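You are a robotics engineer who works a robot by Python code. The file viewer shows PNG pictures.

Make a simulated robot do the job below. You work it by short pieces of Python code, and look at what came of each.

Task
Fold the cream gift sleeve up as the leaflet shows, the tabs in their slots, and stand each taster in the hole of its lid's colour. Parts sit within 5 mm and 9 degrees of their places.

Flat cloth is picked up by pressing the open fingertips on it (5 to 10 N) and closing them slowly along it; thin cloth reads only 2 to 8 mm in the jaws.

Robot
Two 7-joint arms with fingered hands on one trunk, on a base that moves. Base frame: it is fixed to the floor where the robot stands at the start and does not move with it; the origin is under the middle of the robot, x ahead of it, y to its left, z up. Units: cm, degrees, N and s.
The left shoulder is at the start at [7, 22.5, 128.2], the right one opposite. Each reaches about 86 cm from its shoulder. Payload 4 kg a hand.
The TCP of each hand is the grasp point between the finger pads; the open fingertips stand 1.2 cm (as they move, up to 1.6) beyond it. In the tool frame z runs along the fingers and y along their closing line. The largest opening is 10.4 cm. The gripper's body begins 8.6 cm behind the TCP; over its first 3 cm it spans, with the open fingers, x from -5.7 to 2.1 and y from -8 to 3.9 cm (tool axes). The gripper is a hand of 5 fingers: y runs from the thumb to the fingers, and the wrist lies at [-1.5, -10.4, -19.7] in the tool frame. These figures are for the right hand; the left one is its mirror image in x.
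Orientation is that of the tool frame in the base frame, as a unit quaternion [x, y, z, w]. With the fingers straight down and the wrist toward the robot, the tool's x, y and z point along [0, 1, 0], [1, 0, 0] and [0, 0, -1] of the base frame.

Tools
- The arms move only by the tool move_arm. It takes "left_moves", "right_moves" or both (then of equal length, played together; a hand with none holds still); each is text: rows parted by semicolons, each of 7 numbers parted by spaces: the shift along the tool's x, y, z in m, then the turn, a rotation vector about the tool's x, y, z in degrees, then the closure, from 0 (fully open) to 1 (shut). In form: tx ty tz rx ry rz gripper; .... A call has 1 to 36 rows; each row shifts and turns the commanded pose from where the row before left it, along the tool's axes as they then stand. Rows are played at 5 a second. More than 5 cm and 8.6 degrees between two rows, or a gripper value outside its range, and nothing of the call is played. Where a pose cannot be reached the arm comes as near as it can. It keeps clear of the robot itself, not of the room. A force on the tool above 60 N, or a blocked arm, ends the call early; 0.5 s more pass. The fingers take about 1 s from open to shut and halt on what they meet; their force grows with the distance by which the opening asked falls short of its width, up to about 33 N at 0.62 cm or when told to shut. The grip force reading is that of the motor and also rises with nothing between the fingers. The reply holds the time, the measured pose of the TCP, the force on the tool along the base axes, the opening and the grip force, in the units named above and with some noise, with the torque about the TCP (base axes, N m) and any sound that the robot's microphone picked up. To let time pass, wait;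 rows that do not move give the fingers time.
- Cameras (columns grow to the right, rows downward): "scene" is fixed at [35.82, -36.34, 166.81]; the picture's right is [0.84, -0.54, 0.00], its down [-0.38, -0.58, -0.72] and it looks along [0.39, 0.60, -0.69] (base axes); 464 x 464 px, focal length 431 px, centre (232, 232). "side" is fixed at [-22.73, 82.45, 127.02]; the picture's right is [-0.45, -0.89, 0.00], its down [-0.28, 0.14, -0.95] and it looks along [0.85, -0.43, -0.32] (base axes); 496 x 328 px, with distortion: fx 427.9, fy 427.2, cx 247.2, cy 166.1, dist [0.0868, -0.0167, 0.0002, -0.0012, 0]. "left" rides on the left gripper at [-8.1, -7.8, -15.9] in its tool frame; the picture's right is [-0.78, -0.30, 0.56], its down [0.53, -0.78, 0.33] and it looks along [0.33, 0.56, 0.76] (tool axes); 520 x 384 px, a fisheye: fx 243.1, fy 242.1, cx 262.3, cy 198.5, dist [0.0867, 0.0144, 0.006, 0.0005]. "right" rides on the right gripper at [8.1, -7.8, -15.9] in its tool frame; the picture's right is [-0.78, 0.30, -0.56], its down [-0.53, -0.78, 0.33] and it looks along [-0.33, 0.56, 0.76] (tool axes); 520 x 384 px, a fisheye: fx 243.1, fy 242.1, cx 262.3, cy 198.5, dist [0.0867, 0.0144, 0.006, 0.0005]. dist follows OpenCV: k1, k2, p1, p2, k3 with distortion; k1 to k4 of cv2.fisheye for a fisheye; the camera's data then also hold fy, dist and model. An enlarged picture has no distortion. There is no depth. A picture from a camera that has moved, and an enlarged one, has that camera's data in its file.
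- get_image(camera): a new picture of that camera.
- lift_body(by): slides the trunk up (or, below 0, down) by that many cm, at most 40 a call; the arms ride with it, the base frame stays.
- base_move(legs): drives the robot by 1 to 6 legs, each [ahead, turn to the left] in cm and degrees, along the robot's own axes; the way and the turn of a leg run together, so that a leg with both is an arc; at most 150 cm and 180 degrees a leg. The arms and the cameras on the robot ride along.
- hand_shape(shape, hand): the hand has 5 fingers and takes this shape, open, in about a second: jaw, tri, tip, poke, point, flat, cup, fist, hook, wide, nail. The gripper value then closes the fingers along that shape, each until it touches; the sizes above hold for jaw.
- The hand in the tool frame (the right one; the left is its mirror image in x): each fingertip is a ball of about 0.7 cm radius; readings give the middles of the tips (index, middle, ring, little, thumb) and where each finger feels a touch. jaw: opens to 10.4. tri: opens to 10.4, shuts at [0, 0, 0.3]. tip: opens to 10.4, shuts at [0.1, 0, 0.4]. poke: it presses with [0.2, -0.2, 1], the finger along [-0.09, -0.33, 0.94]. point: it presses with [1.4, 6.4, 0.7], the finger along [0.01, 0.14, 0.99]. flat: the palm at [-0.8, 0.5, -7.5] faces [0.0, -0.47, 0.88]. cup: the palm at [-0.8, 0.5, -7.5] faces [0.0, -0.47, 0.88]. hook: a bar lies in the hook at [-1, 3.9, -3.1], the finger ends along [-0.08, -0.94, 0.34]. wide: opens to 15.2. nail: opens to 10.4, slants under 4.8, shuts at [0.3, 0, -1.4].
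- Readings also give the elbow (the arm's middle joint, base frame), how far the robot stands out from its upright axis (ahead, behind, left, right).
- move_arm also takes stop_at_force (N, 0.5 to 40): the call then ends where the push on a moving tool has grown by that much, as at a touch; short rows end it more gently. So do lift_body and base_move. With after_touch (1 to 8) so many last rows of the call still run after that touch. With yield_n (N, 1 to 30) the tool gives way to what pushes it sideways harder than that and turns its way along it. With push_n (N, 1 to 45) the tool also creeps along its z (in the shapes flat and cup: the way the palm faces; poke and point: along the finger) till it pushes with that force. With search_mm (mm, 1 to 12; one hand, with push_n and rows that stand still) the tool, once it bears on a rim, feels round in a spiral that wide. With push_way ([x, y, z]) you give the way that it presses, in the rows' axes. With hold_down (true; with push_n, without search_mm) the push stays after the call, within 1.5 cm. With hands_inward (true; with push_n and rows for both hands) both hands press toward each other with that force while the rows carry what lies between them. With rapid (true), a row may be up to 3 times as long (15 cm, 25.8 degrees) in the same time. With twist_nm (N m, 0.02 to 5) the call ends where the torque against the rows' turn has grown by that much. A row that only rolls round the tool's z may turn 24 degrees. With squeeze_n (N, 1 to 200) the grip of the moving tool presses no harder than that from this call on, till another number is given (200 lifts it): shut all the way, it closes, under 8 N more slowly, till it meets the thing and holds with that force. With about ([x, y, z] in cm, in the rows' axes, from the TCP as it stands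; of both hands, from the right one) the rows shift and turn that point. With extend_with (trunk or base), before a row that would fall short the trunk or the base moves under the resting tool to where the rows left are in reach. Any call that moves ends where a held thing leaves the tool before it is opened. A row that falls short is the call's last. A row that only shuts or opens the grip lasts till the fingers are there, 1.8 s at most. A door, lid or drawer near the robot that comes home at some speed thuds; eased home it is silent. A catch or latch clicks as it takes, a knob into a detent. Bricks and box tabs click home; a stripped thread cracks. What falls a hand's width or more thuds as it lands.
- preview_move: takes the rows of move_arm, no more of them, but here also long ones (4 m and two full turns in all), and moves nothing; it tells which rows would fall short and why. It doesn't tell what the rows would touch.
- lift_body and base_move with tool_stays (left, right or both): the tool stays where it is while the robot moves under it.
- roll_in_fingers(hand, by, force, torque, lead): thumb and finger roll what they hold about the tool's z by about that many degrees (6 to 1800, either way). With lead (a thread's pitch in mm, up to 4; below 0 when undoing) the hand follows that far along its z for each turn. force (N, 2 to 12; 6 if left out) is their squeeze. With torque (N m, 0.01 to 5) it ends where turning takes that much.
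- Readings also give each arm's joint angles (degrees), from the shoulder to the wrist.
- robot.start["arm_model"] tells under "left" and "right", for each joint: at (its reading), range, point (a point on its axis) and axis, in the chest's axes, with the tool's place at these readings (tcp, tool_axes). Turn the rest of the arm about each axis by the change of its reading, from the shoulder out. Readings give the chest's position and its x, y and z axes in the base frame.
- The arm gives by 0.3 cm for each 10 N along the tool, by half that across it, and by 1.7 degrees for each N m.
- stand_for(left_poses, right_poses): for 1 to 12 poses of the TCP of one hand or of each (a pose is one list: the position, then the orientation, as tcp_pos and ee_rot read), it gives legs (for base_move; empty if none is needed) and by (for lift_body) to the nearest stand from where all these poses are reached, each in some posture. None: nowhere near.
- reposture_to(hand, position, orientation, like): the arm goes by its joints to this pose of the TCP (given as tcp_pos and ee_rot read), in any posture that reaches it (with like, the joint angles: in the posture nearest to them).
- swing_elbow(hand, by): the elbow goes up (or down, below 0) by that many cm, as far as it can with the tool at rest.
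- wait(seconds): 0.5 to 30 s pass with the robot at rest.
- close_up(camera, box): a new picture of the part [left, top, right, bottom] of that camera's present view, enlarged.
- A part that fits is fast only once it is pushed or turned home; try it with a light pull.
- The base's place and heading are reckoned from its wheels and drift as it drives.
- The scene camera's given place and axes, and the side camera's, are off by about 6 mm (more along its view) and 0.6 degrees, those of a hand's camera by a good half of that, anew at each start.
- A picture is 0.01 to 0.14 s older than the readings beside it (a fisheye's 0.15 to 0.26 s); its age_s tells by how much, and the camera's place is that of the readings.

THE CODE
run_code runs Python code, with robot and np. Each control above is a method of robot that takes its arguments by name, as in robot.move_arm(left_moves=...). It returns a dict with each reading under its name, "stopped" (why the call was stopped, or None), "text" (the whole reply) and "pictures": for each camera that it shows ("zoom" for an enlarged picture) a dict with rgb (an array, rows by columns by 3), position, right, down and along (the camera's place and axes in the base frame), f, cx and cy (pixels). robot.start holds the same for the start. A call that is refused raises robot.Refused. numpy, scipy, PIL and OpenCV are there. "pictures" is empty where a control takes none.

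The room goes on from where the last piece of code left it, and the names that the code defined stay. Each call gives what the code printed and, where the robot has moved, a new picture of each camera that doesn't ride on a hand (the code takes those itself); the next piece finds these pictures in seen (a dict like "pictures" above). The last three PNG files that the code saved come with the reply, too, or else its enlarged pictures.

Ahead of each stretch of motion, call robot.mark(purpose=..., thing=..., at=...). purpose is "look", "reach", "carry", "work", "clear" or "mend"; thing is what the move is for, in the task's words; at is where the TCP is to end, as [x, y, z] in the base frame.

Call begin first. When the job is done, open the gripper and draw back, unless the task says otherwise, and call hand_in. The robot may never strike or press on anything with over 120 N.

Request:
begin()

```text
The code runs in /workdir/runs/start0.
time_s: 0.0
left_tcp_pos: [45.43, 20.99, 103.55]
left_ee_rot: [0.707, 0.707, 0.0, 0.0]
left_contact_force: [0.8, -0.3, 0.7]
left_wrist_torque: [-0.03, -0.03, 0.02]
left_width: 10.37
left_grasp_force: 0.0
left_shape: jaw
left_fingertips: [[-0.6, 5.85, 0.27], [1.19, 5.91, 0.31], [2.8, 6.01, -0.05], [4.22, 5.74, -1.92], [-0.06, -5.86, 0.21]]
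left_joint angles: [19.6, 26.1, -14.2, 134.7, 20.7, -108.9, 29.5]
left_elbow: [18.65, 36.51, 100.84]
right_tcp_pos: [46.18, -13.97, 104.13]
right_ee_rot: [0.708, 0.707, 0.0, 0.0]
right_contact_force: [-0.1, 0.7, 0.1]
right_wrist_torque: [0.05, 0.01, 0.0]
right_width: 10.36
right_grasp_force: 0.1
right_shape: jaw
right_fingertips: [[0.59, 5.76, 0.35], [-1.12, 5.86, 0.39], [-2.8, 5.94, 0.06], [-4.32, 5.76, -1.94], [-0.05, -5.92, 0.2]]
right_joint angles: [23.8, 11.5, -22.2, 131.9, 5.9, -115.2, 26.9]
right_elbow: [21.85, -28.26, 99.1]
trunk travel left (down, up): [-77.7, 16.3]
robot x, y, heading: [-0.03, 0.07, -0.2]
stands out: [53.7, 27.0, 43.6, 34.9]
chest position: [0.05, -0.04, 128.3]
chest axes: [[1.0, 0.0, -0.0002], [0.0, 1.0, 0.0], [0.0002, 0.0, 1.0]]
at 0 s; pictures: scene, side
```

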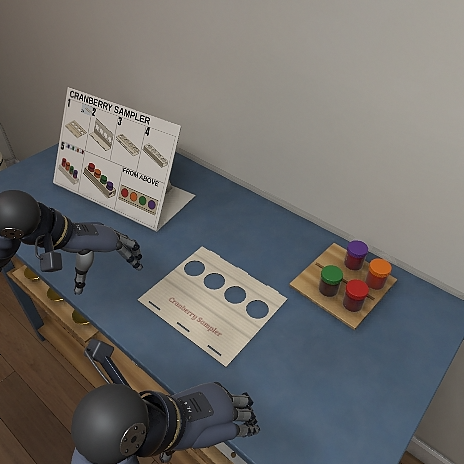

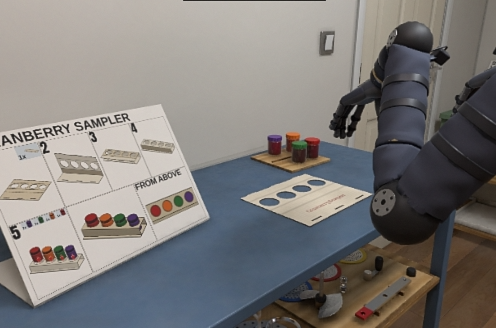

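```python
from PIL import Image
import json
print(robot.start.keys())
def save(p,name): Image.fromarray(p['rgb']).save(name)
r=robot.close_up(camera='scene',box=[45,80,195,235]); print(r['text']); save(r['pictures']['zoom'],'a.png')
r=robot.close_up(camera='side',box=[0,95,220,315]); save(r['pictures']['zoom'],'b.png')
r=robot.close_up(camera='scene',box=[130,225,295,390]); save(r['pictures']['zoom'],'c.png')
print({k:v for k,v in r['pictures']['zoom'].items() if k!='rgb'}, r['pictures']['zoom']['rgb'].shape)
print(robot.start['arm_model'])
```

```text
dict_keys(['stopped', 'text', 'time_s', 'left_tcp_pos', 'left_ee_rot', 'left_contact_force', 'left_wrist_torque', 'left_width', 'left_grasp_force', 'left_shape', 'left_fingertips', 'left_joint angles', 'left_elbow', 'right_tcp_pos', 'right_ee_rot', 'right_contact_force', 'right_wrist_torque', 'right_width', 'right_grasp_force', 'right_shape', 'right_fingertips', 'right_joint angles', 'right_elbow', 'trunk travel left (down, up)', 'robot x, y, heading', 'stands out', 'chest position', 'chest axes', 'pictures', 'arm_model'])
2.99 times; it has an f, cx and cy of its own
{'position': array([ 35.82, -36.34, 166.81]), 'right': array([ 0.8385, -0.5449,  0.    ]), 'down': array([-0.3782, -0.5819, -0.72  ]), 'along': array([ 0.3923,  0.6037, -0.694 ]), 'f': 1212.4, 'cx': 286.8, 'cy': 19.7, 'age_s': 0.024} (464, 464, 3)
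{'left': {'at': [19.59, 26.12, -14.18, 134.7, 20.66, -108.87, 29.51], 'range': [[-66.0, 170.0], [-23.0, 147.0], [-147.0, 147.0], [2.0, 144.0], [-164.0, 164.0], [-115.0, 115.0], [-172.0, 172.0]], 'point': [[6.98, 15.49, 0.01], [6.98, 22.49, 0.01], [9.96, 26.85, -8.37], [18.82, 36.58, -27.46], [25.18, 32.27, -20.87], [34.94, 22.45, -4.97], [38.25, 22.45, -9.36]], 'axis': [[0.0, -1.0, 0.0], [0.942, 0.0, 0.3355], [-0.3012, -0.4402, 0.8458], [-0.0876, -0.8705, -0.4843], [-0.463, 0.4661, -0.754], [-0.3932, -0.8703, -0.2965], [-0.6019, -0.0001, 0.7985]], 'slides': [False, False, False, False, False, False, False], 'tcp': [45.38, 20.95, -24.69], 'tool_axes': [[-0.0001, 1.0, 0.0], [1.0, 0.0001, 0.0002], [0.0002, 0.0, -1.0]]}, 'right': {'at': [23.79, 11.51, -22.22, 131.91, 5.93, -115.17, 26.88], 'range': [[-66.0, 170.0], [-23.0, 147.0], [-147.0, 147.0], [2.0, 144.0], [-164.0, 164.0], [-115.0, 115.0], [-172.0, 172.0]], 'point': [[6.98, -15.51, 0.01], [6.98, -22.51, 0.01], [10.9, -24.48, -8.87], [21.79, -28.35, -28.97], [27.4, -24.09, -21.71], [35.6, -15.47, -4.31], [38.91, -15.47, -8.7]], 'axis': [[0.0, -1.0, 0.0], [-0.9149, 0.0, -0.4036], [0.3955, -0.1995, -0.8966], [0.2715, -0.9071, 0.3216], [0.3888, 0.4091, 0.8255], [0.361, -0.892, 0.272], [0.6019, 0.0, -0.7986]], 'slides': [False, False, False, False, False, False, False], 'tcp': [46.04, -13.97, -24.03], 'tool_axes': [[0.0, 1.0, 0.0001], [1.0, 0.0, 0.0001], [0.0001, 0.0001, -1.0]]}}
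at 0 s; pictures: a.png, b.png, c.png
```

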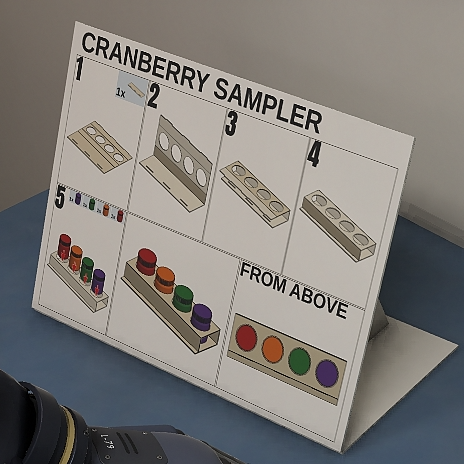

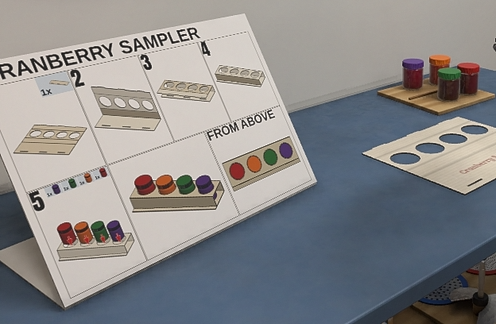

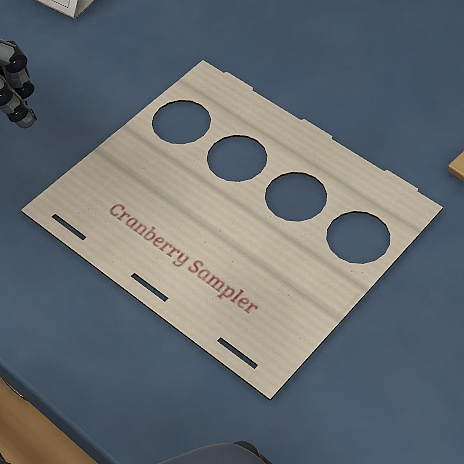

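```python
def zoom(cam,box,name,up=2):
    r=robot.close_up(camera=cam,box=box); p=r['pictures']['zoom']
    im=Image.fromarray(p['rgb']); 
    if up!=1: im=im.resize((im.width*up,im.height*up),Image.LANCZOS)
    im.save(name); return p
zoom('scene',[58,95,128,165],'a.png')
zoom('scene',[108,110,178,180],'b.png')
zoom('scene',[50,140,160,230],'c.png')
```

```text
at 0 s; pictures: a.png, b.png, c.png
```

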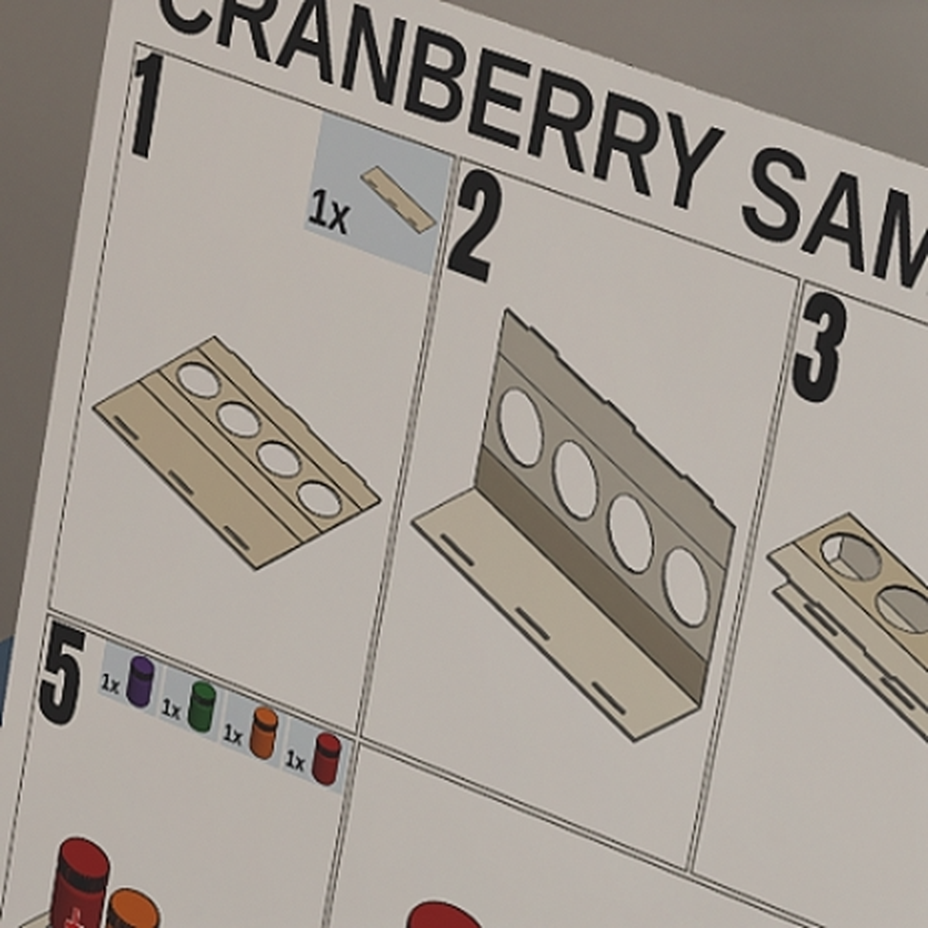

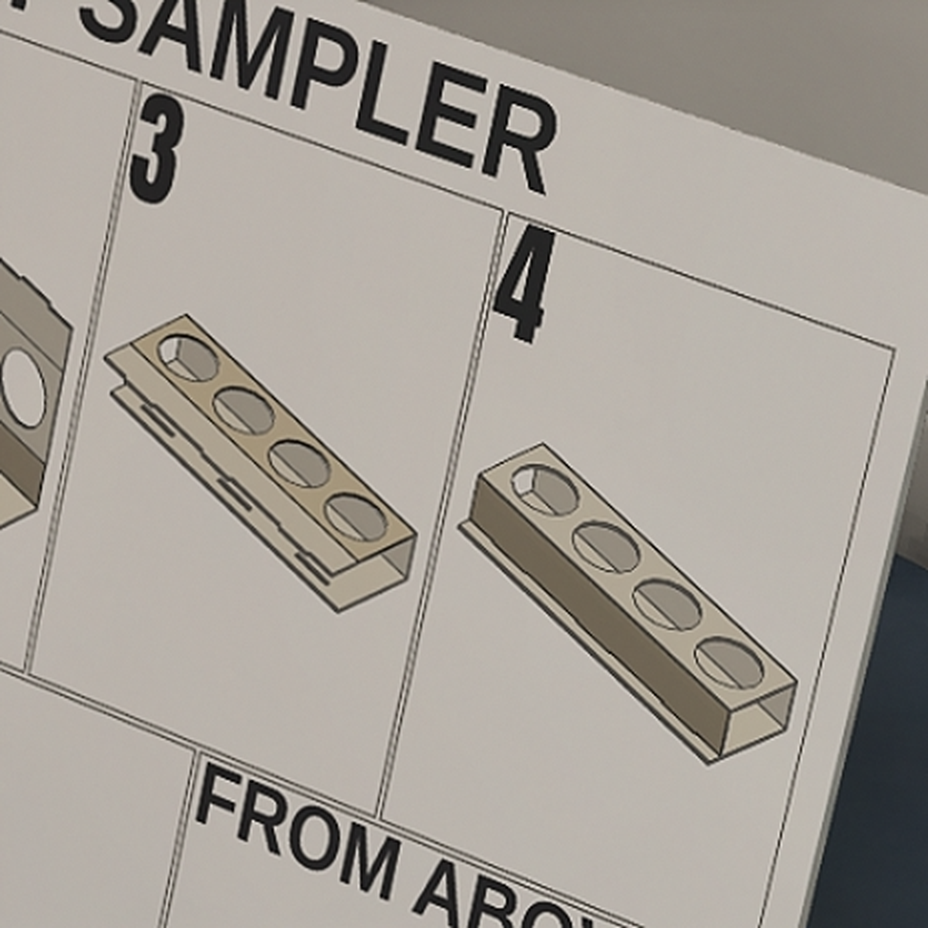

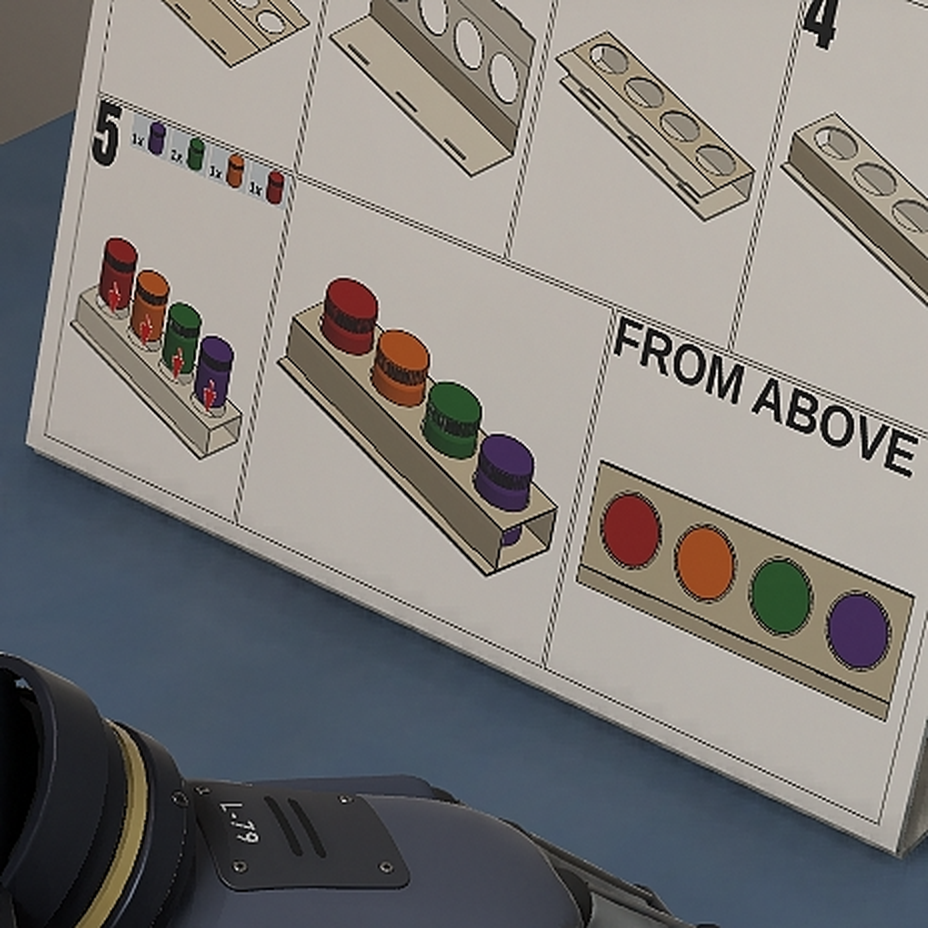

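```python
zoom('side',[0,130,110,210],'a.png')
zoom('side',[90,115,200,195],'b.png')
zoom('side',[235,155,385,245],'c.png')
```

```text
at 0 s; pictures: a.png, b.png, c.png
```

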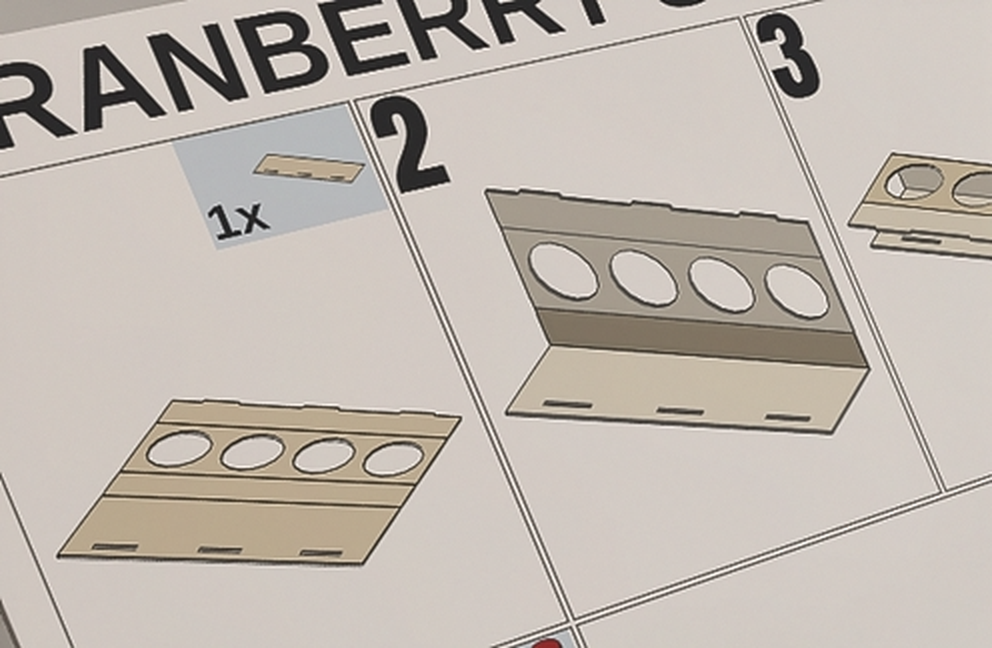

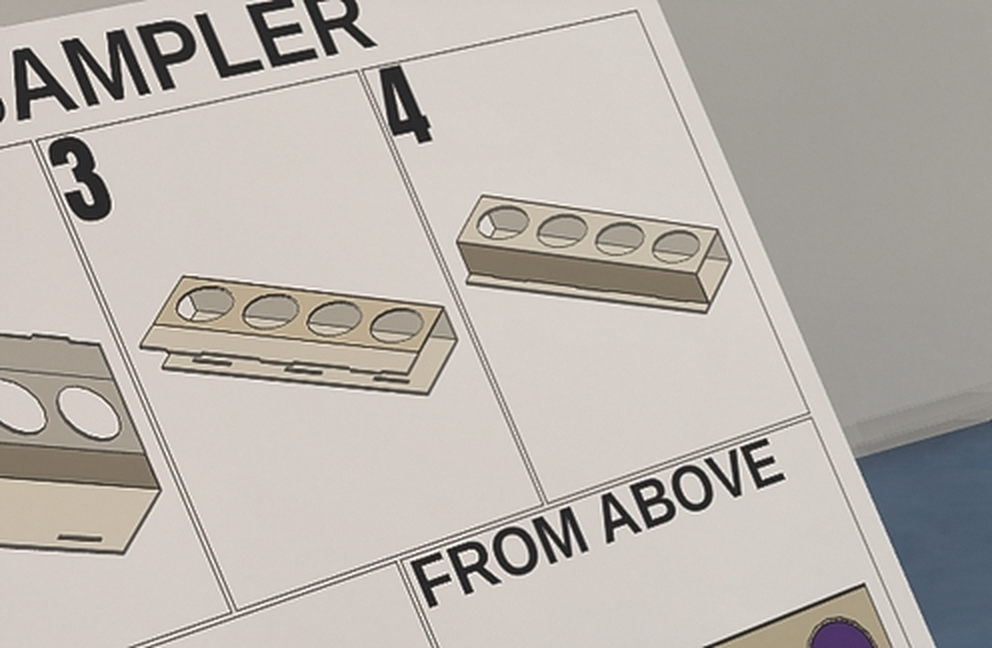

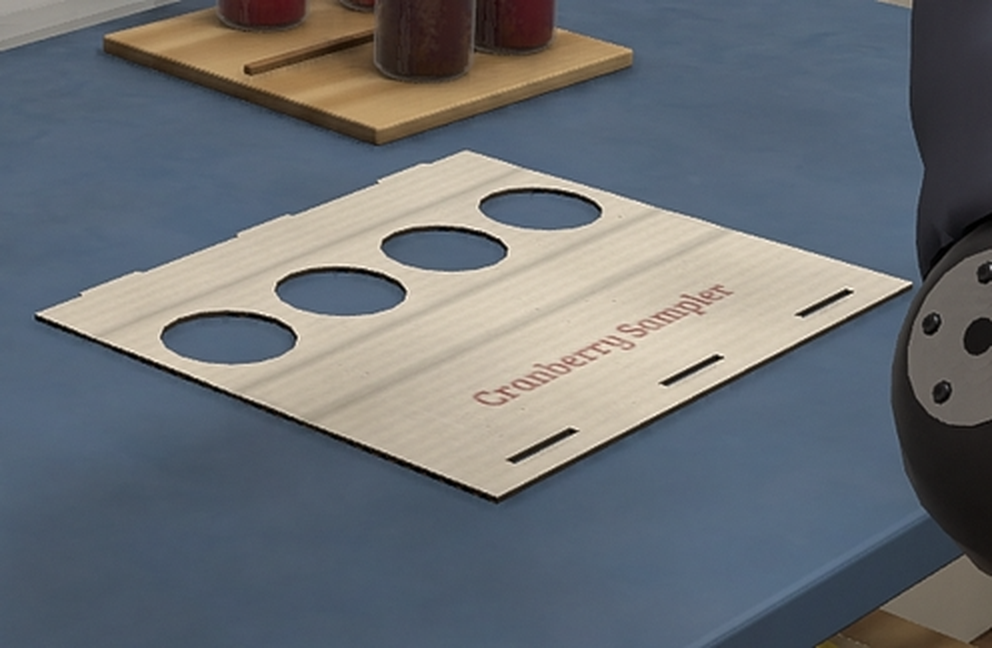

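```python
import cv2
from scipy.spatial.transform import Rotation as Rot
def ray(p,u,v,up=1):
    if up!=1: u=(u+0.5)/up-0.5; v=(v+0.5)/up-0.5
    d=np.array(p['along'])+np.array(p['right'])*(u-p['cx'])/p['f']+np.array(p['down'])*(v-p['cy'])/p.get('fy',p['f'])
    return np.array(p['position'],float),d/np.linalg.norm(d)
def tri(*rays):
    A=np.zeros((3,3));b=np.zeros(3)
    for o,d in rays:
        M=np.eye(3)-np.outer(d,d);A+=M;b+=M@o
    x=np.linalg.solve(A,b)
    return x,[np.linalg.norm(np.cross(x-o,d)) for o,d in rays]
def onz(r,z):
    o,d=r; return o+d*(z-o[2])/d[2]
def proj(p,X,up=1):
    d=np.array(X,float)-p['position']; z=d@p['along']
    return np.array([(p['cx']+p['f']*(d@p['right'])/z+0.5)*up-0.5,(p['cy']+p.get('fy',p['f'])*(d@p['down'])/z+0.5)*up-0.5])
np.set_printoptions(precision=2,suppress=True,linewidth=160)
ps=zoom('scene',[130,225,295,390],'a.png')
pd=zoom('side',[235,155,385,245],'b.png')
print({k:v for k,v in pd.items() if k!='rgb'})
S={'FL':(203,60),'FR':(442,207),'NR':(271,398),'NL':(22,210)}
D={'FL':(35,316),'FR':(468,151),'NR':(912,283),'NL':(498,497)}
for k in S:
    print(k,tri(ray(ps,*S[k]),ray(pd,*D[k],up=2)))
pt=zoom('scene',[285,230,400,345],'b.png')
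pt2=zoom('side',[245,120,345,185],'c.png')
```

```text
{'position': array([-22.73,  82.45, 127.02]), 'right': array([-0.45, -0.89,  0.  ]), 'down': array([-0.28,  0.14, -0.95]), 'along': array([ 0.85, -0.43, -0.32]), 'f': 1424.6, 'cx': 40.6, 'cy': 49.3, 'age_s': 0.023}
FL (array([73.25, 36.2 , 82.66]), [np.float64(0.3386545473205918), np.float64(0.3386545473205914)])
FR (array([81.49,  9.66, 82.89]), [np.float64(0.33444694540174474), np.float64(0.33444694540174535)])
NR (array([59.57,  2.62, 82.86]), [np.float64(0.3698220010859087), np.float64(0.36982200108591096)])
NL (array([51.13, 29.08, 82.75]), [np.float64(0.3732984920291659), np.float64(0.3732984920291668)])
at 0 s; pictures: a.png, b.png, c.png
```

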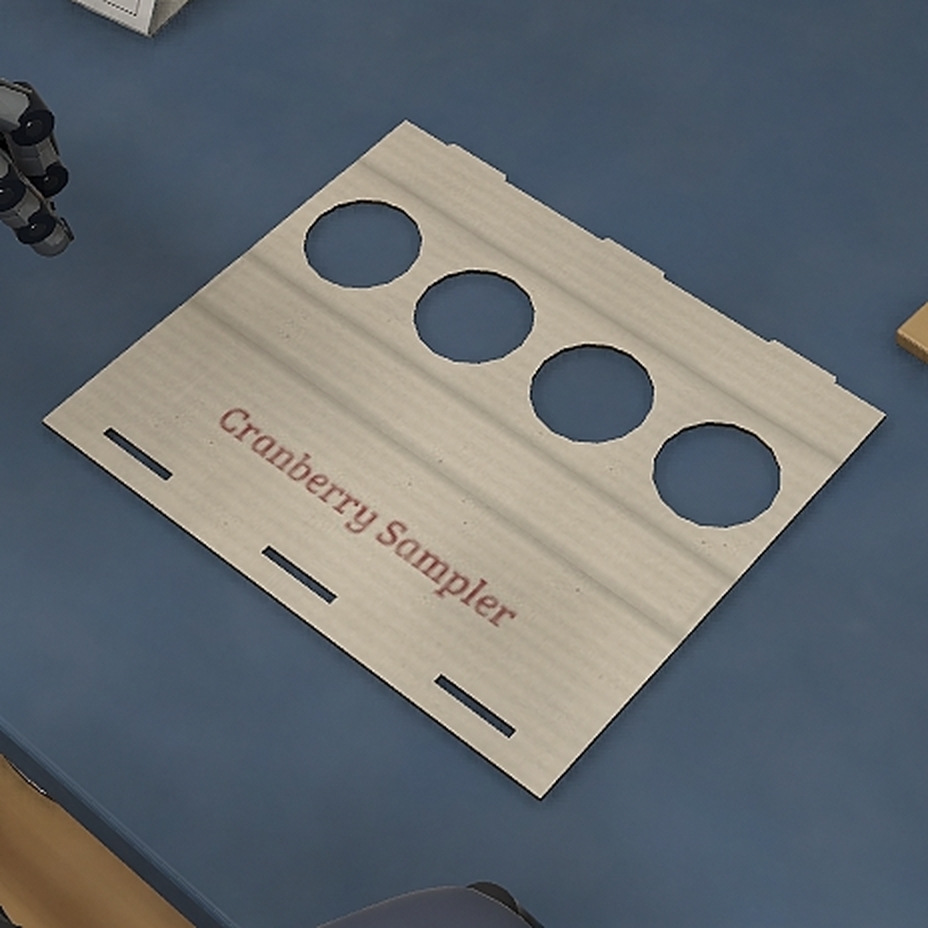

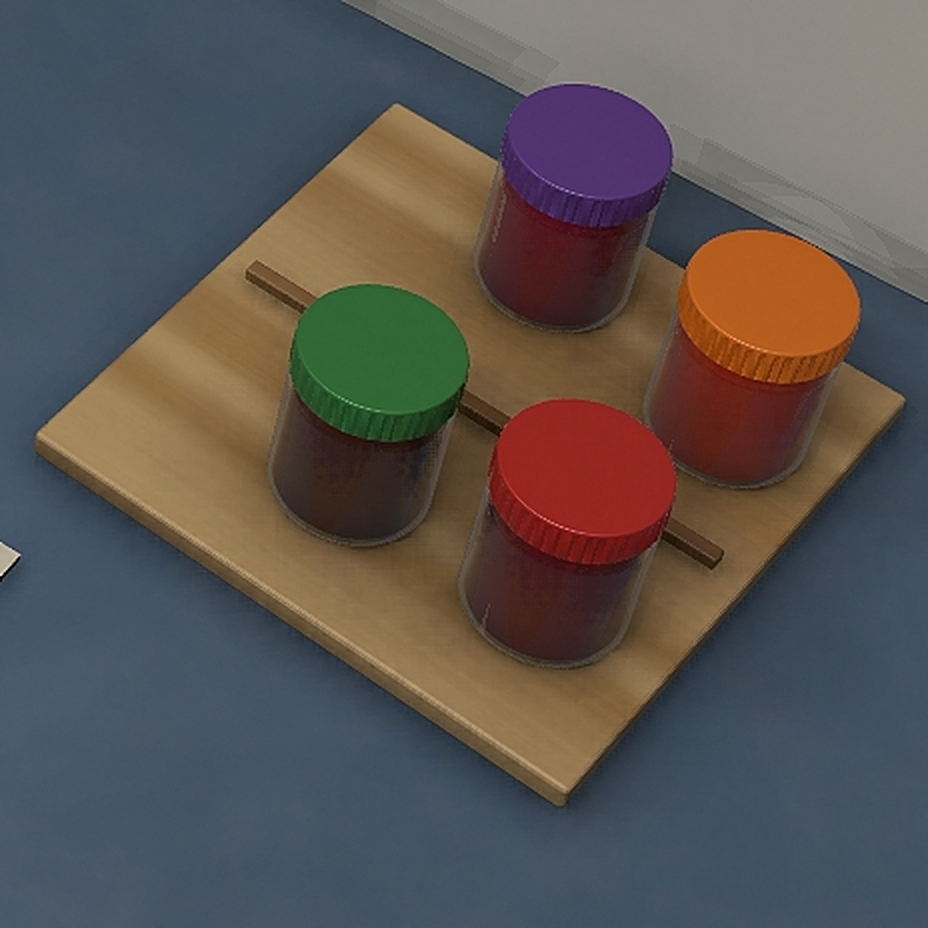

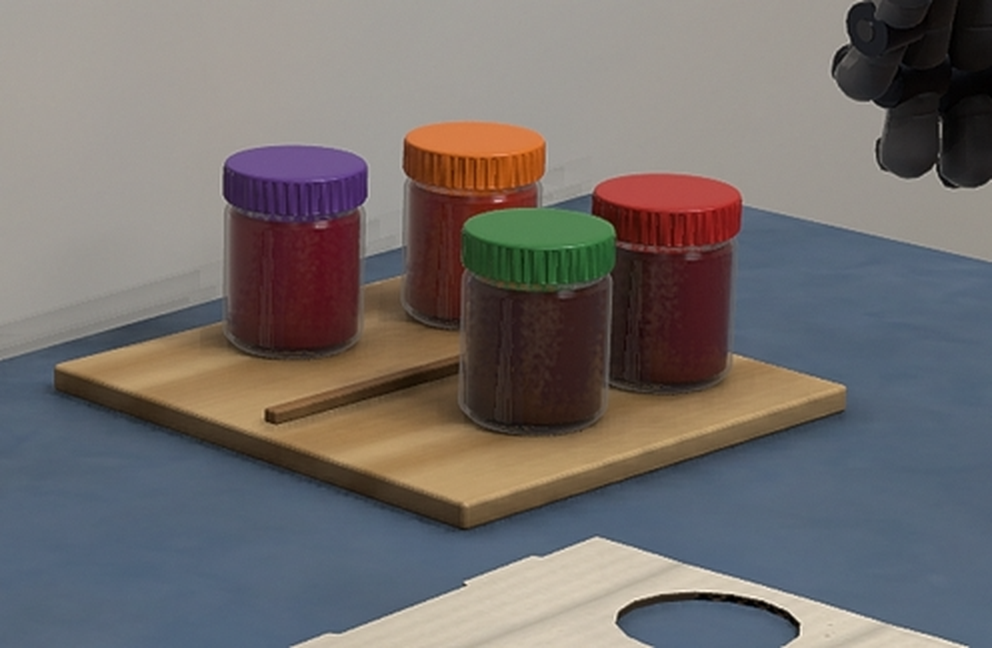

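```python
lidS={'purple':(587,142),'orange':(770,292),'green':(380,349),'red':(583,467)}
lidD={'purple':(295,163),'orange':(474,138),'green':(539,229),'red':(667,191)}
for k in lidS: print(k,tri(ray(pt,*lidS[k],up=2),ray(pt2,*lidD[k],up=2)))
for a,b in [((396,103),(56,367)),((37,436),(465,508)),((563,796),(846,386))]: print('tray',tri(ray(pt,*a,up=2),ray(pt2,*b,up=2)))
Z=82.8
C={k:onz(ray(ps,*v,up=2),Z) for k,v in {'FL':(406,120),'FR':(886,415),'NR':(541,797),'NL':(42,420)}.items()}
print(C)
ex=(C['FL']-C['NL']+C['FR']-C['NR']);print(np.linalg.norm(ex)/2);ex/=np.linalg.norm(ex)
ey=(C['FL']-C['FR']+C['NL']-C['NR']);print(np.linalg.norm(ey)/2);ey/=np.linalg.norm(ey)
print(ex,ey,np.degrees(np.arctan2(ex[1],ex[0])),np.degrees(np.arctan2(ey[1],ey[0])))
O=(C['NL']+C['NR'])/2
def rect(p,O,ex,ey,xr,yr,s=30):
    H=int((xr[1]-xr[0])*s);W=int((yr[1]-yr[0])*s)
    a=xr[1]-np.arange(H)/s;b=yr[1]-np.arange(W)/s
    P=O+a[:,None,None]*ex+b[None,:,None]*ey
    d=P-p['position'];z=d@p['along']
    mu=p['cx']+p['f']*(d@p['right'])/z;mv=p['cy']+p.get('fy',p['f'])*(d@p['down'])/z
    return cv2.remap(p['rgb'],mu.astype('f4'),mv.astype('f4'),cv2.INTER_CUBIC)
im=rect(ps,O,ex,ey,(-2,26),(-16,16))
for i in range(-2,27):
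    y=int((26-i)*30);cv2.line(im,(0,y),(25,y),(255,255,0),1);cv2.putText(im,str(i),(27,y+4),0,0.4,(255,255,0))
for i in range(-15,16):
    x=int((16-i)*30);cv2.line(im,(x,0),(x,15),(255,255,0),1);cv2.putText(im,str(i),(x-8,28),0,0.35,(255,255,0))
Image.fromarray(im).save('a.png')
l=robot.get_image(camera='left');r=robot.get_image(camera='right')
Image.fromarray(l['pictures']['left']['rgb']).resize((1040,768)).save('b.png');Image.fromarray(r['pictures']['right']['rgb']).resize((1040,768)).save('c.png')
print({k:v for k,v in l['pictures']['left'].items() if k!='rgb'})
```

```text
purple (array([102.03,   8.68,  90.06]), [np.float64(0.18597877210012725), np.float64(0.1859787721001198)])
orange (array([102.06,   1.29,  90.13]), [np.float64(0.1985591708411592), np.float64(0.1985591708411482)])
green (array([90.98,  5.88, 90.06]), [np.float64(0.24232305646830551), np.float64(0.24232305646828076)])
red (array([92.73, -0.47, 90.16]), [np.float64(0.21382812986350921), np.float64(0.21382812986351388)])
tray (array([103.6 ,  17.32,  83.44]), [np.float64(0.27068388763747253), np.float64(0.2706838876374819)])
tray (array([84.54, 12.66, 83.38]), [np.float64(0.2898391920367923), np.float64(0.28983919203680575)])
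tray (array([88.79, -5.5 , 83.58]), [np.float64(0.18804143589764183), np.float64(0.1880414358976554)])
{'FL': array([73.47, 36.49, 82.8 ]), 'FR': array([81.89,  9.93, 82.8 ]), 'NR': array([59.85,  2.93, 82.8 ]), 'NL': array([51.34, 29.47, 82.8 ])}
23.175113132547164
27.866950266781885
[ 0.95  0.3  -0.  ] [-0.3   0.95  0.  ] 17.61329718346462 107.68423745533252
{'position': array([ 37.61,  12.78, 119.39]), 'right': array([-0.3 , -0.78, -0.56]), 'down': array([-0.78,  0.54, -0.33]), 'along': array([ 0.56,  0.33, -0.76]), 'f': 243.1, 'cx': 262.3, 'cy': 198.5, 'fy': 242.1, 'dist': array([0.09, 0.01, 0.01, 0.  ]), 'model': 'fisheye', 'age_s': 0.218}
at 0 s; pictures: a.png, b.png, c.png
```

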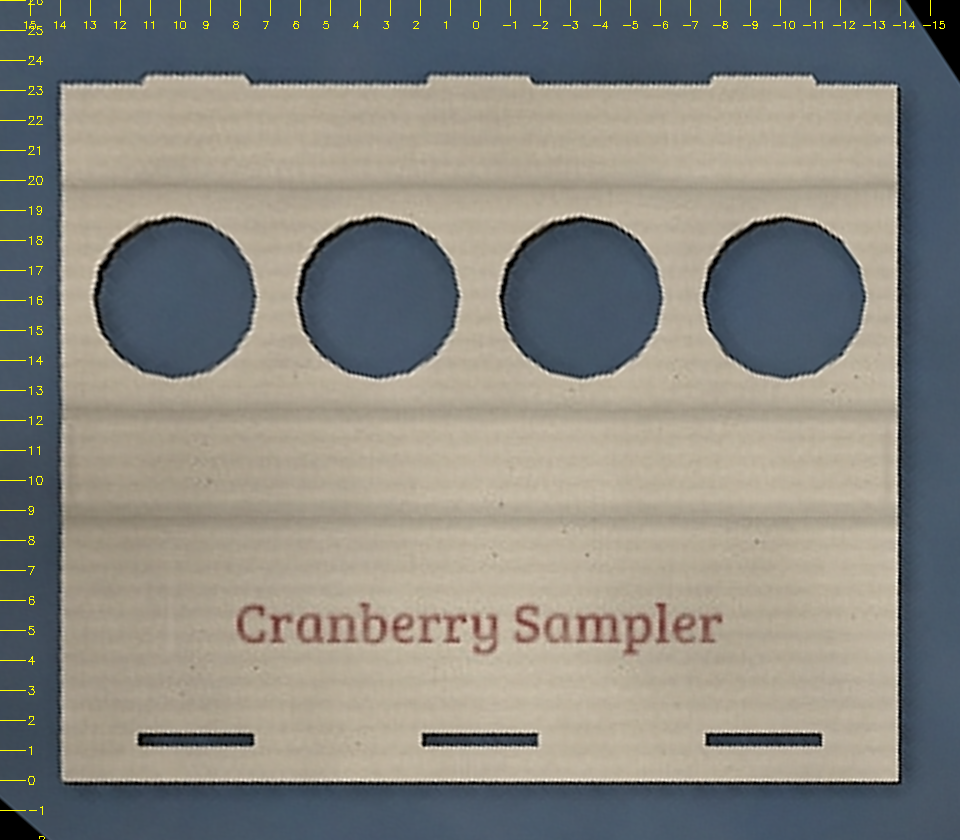

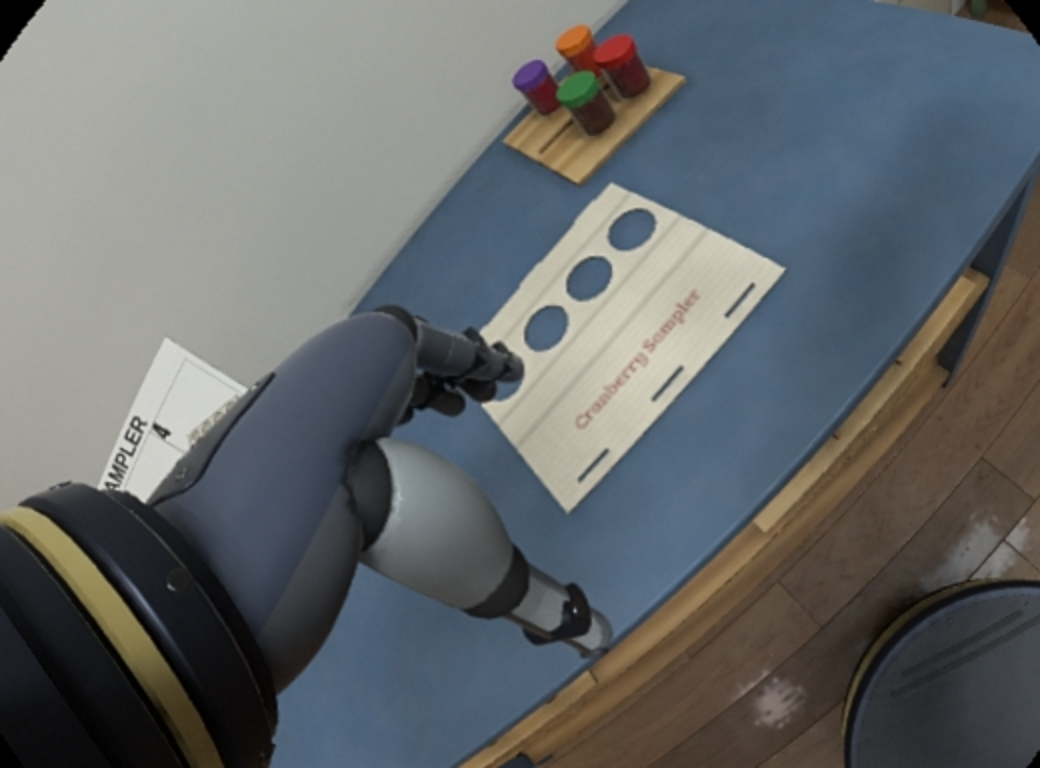

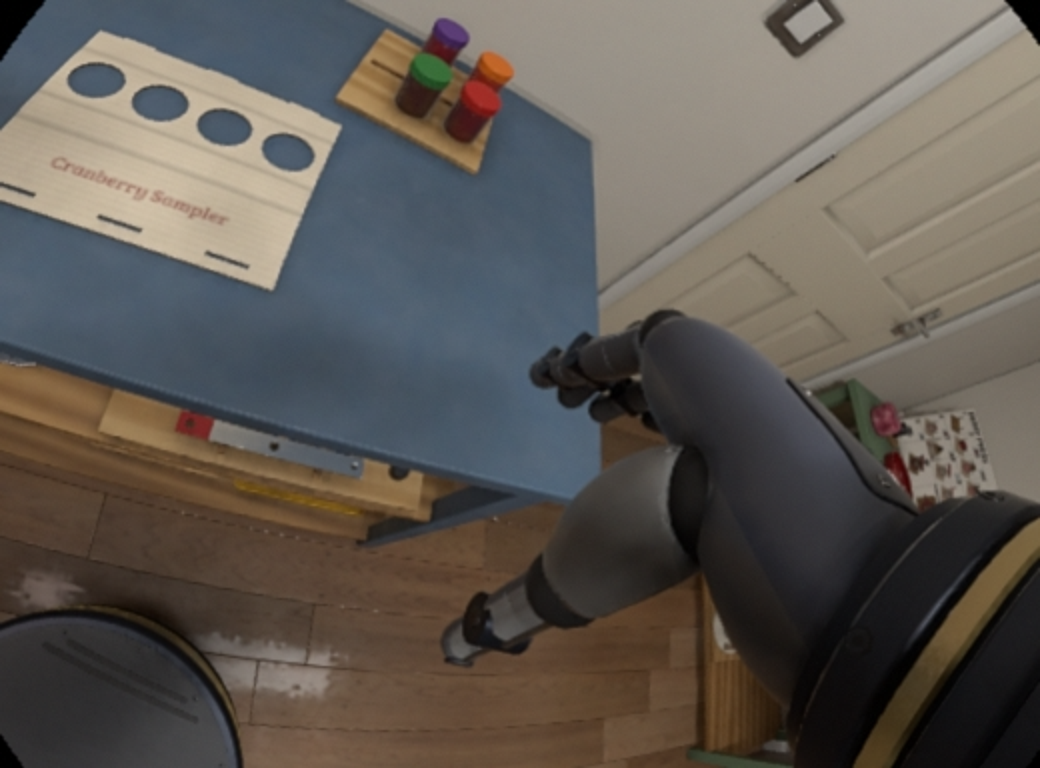

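```python
ez=np.array([0,0,1.]); ang=np.radians(17.65); ex=np.array([np.cos(ang),np.sin(ang),0]); ey=np.cross(ez,ex)
RS=np.stack([ex,ey,ez],1)
def toS(X): return RS.T@(np.array(X,float)-O)
def frS(x): return O+RS@np.array(x,float)
sc=robot.get_image(camera='scene')['pictures']['scene']
print('O',O,'robot',toS([0,0,0]))
for n,px in {'leafFR':(156,231),'leafFL':(53,183),'leafBack':(195,195),'edge1':(40,277),'edge2':(160,383),'edge3':(245,458),'right1':(462,345),'right2':(402,462),'back1':(200,165),'back2':(455,297)}.items():
    print(n,toS(onz(ray(sc,*px),82.6)))
for k in lidS: print(k,toS(tri(ray(pt,*lidS[k],up=2),ray(pt2,*lidD[k],up=2))[0]))
im=rect(sc,O-ez*0.2,ex,ey,(-25,60),(-60,60),s=8); Image.fromarray(im).save('a.png')
zoom('side',[290,205,340,240],'b.png')
zoom('right',[180,130,360,350],'c.png')
```

```text
O [55.59 16.2  82.8 ] robot [-57.88   1.42 -82.8 ]
leafFR [19.53 28.15 -0.2 ]
leafFL [14.03 69.76 -0.2 ]
leafBack [38.3  30.58 -0.2 ]
edge1 [-10.84  38.58  -0.2 ]
edge2 [-11.36  -5.67  -0.2 ]
edge3 [-11.62 -28.16  -0.2 ]
right1 [ 37.19 -50.9   -0.2 ]
right2 [  5.88 -50.58  -0.2 ]
back1 [51.06 40.14 -0.2 ]
back2 [ 49.57 -45.13  -0.2 ]
purple [ 41.98 -21.24   7.26]
orange [ 39.76 -28.29   7.33]
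green [ 30.6  -20.56   7.26]
red [ 30.34 -27.14   7.36]
at 0 s; pictures: a.png, b.png, c.png
```

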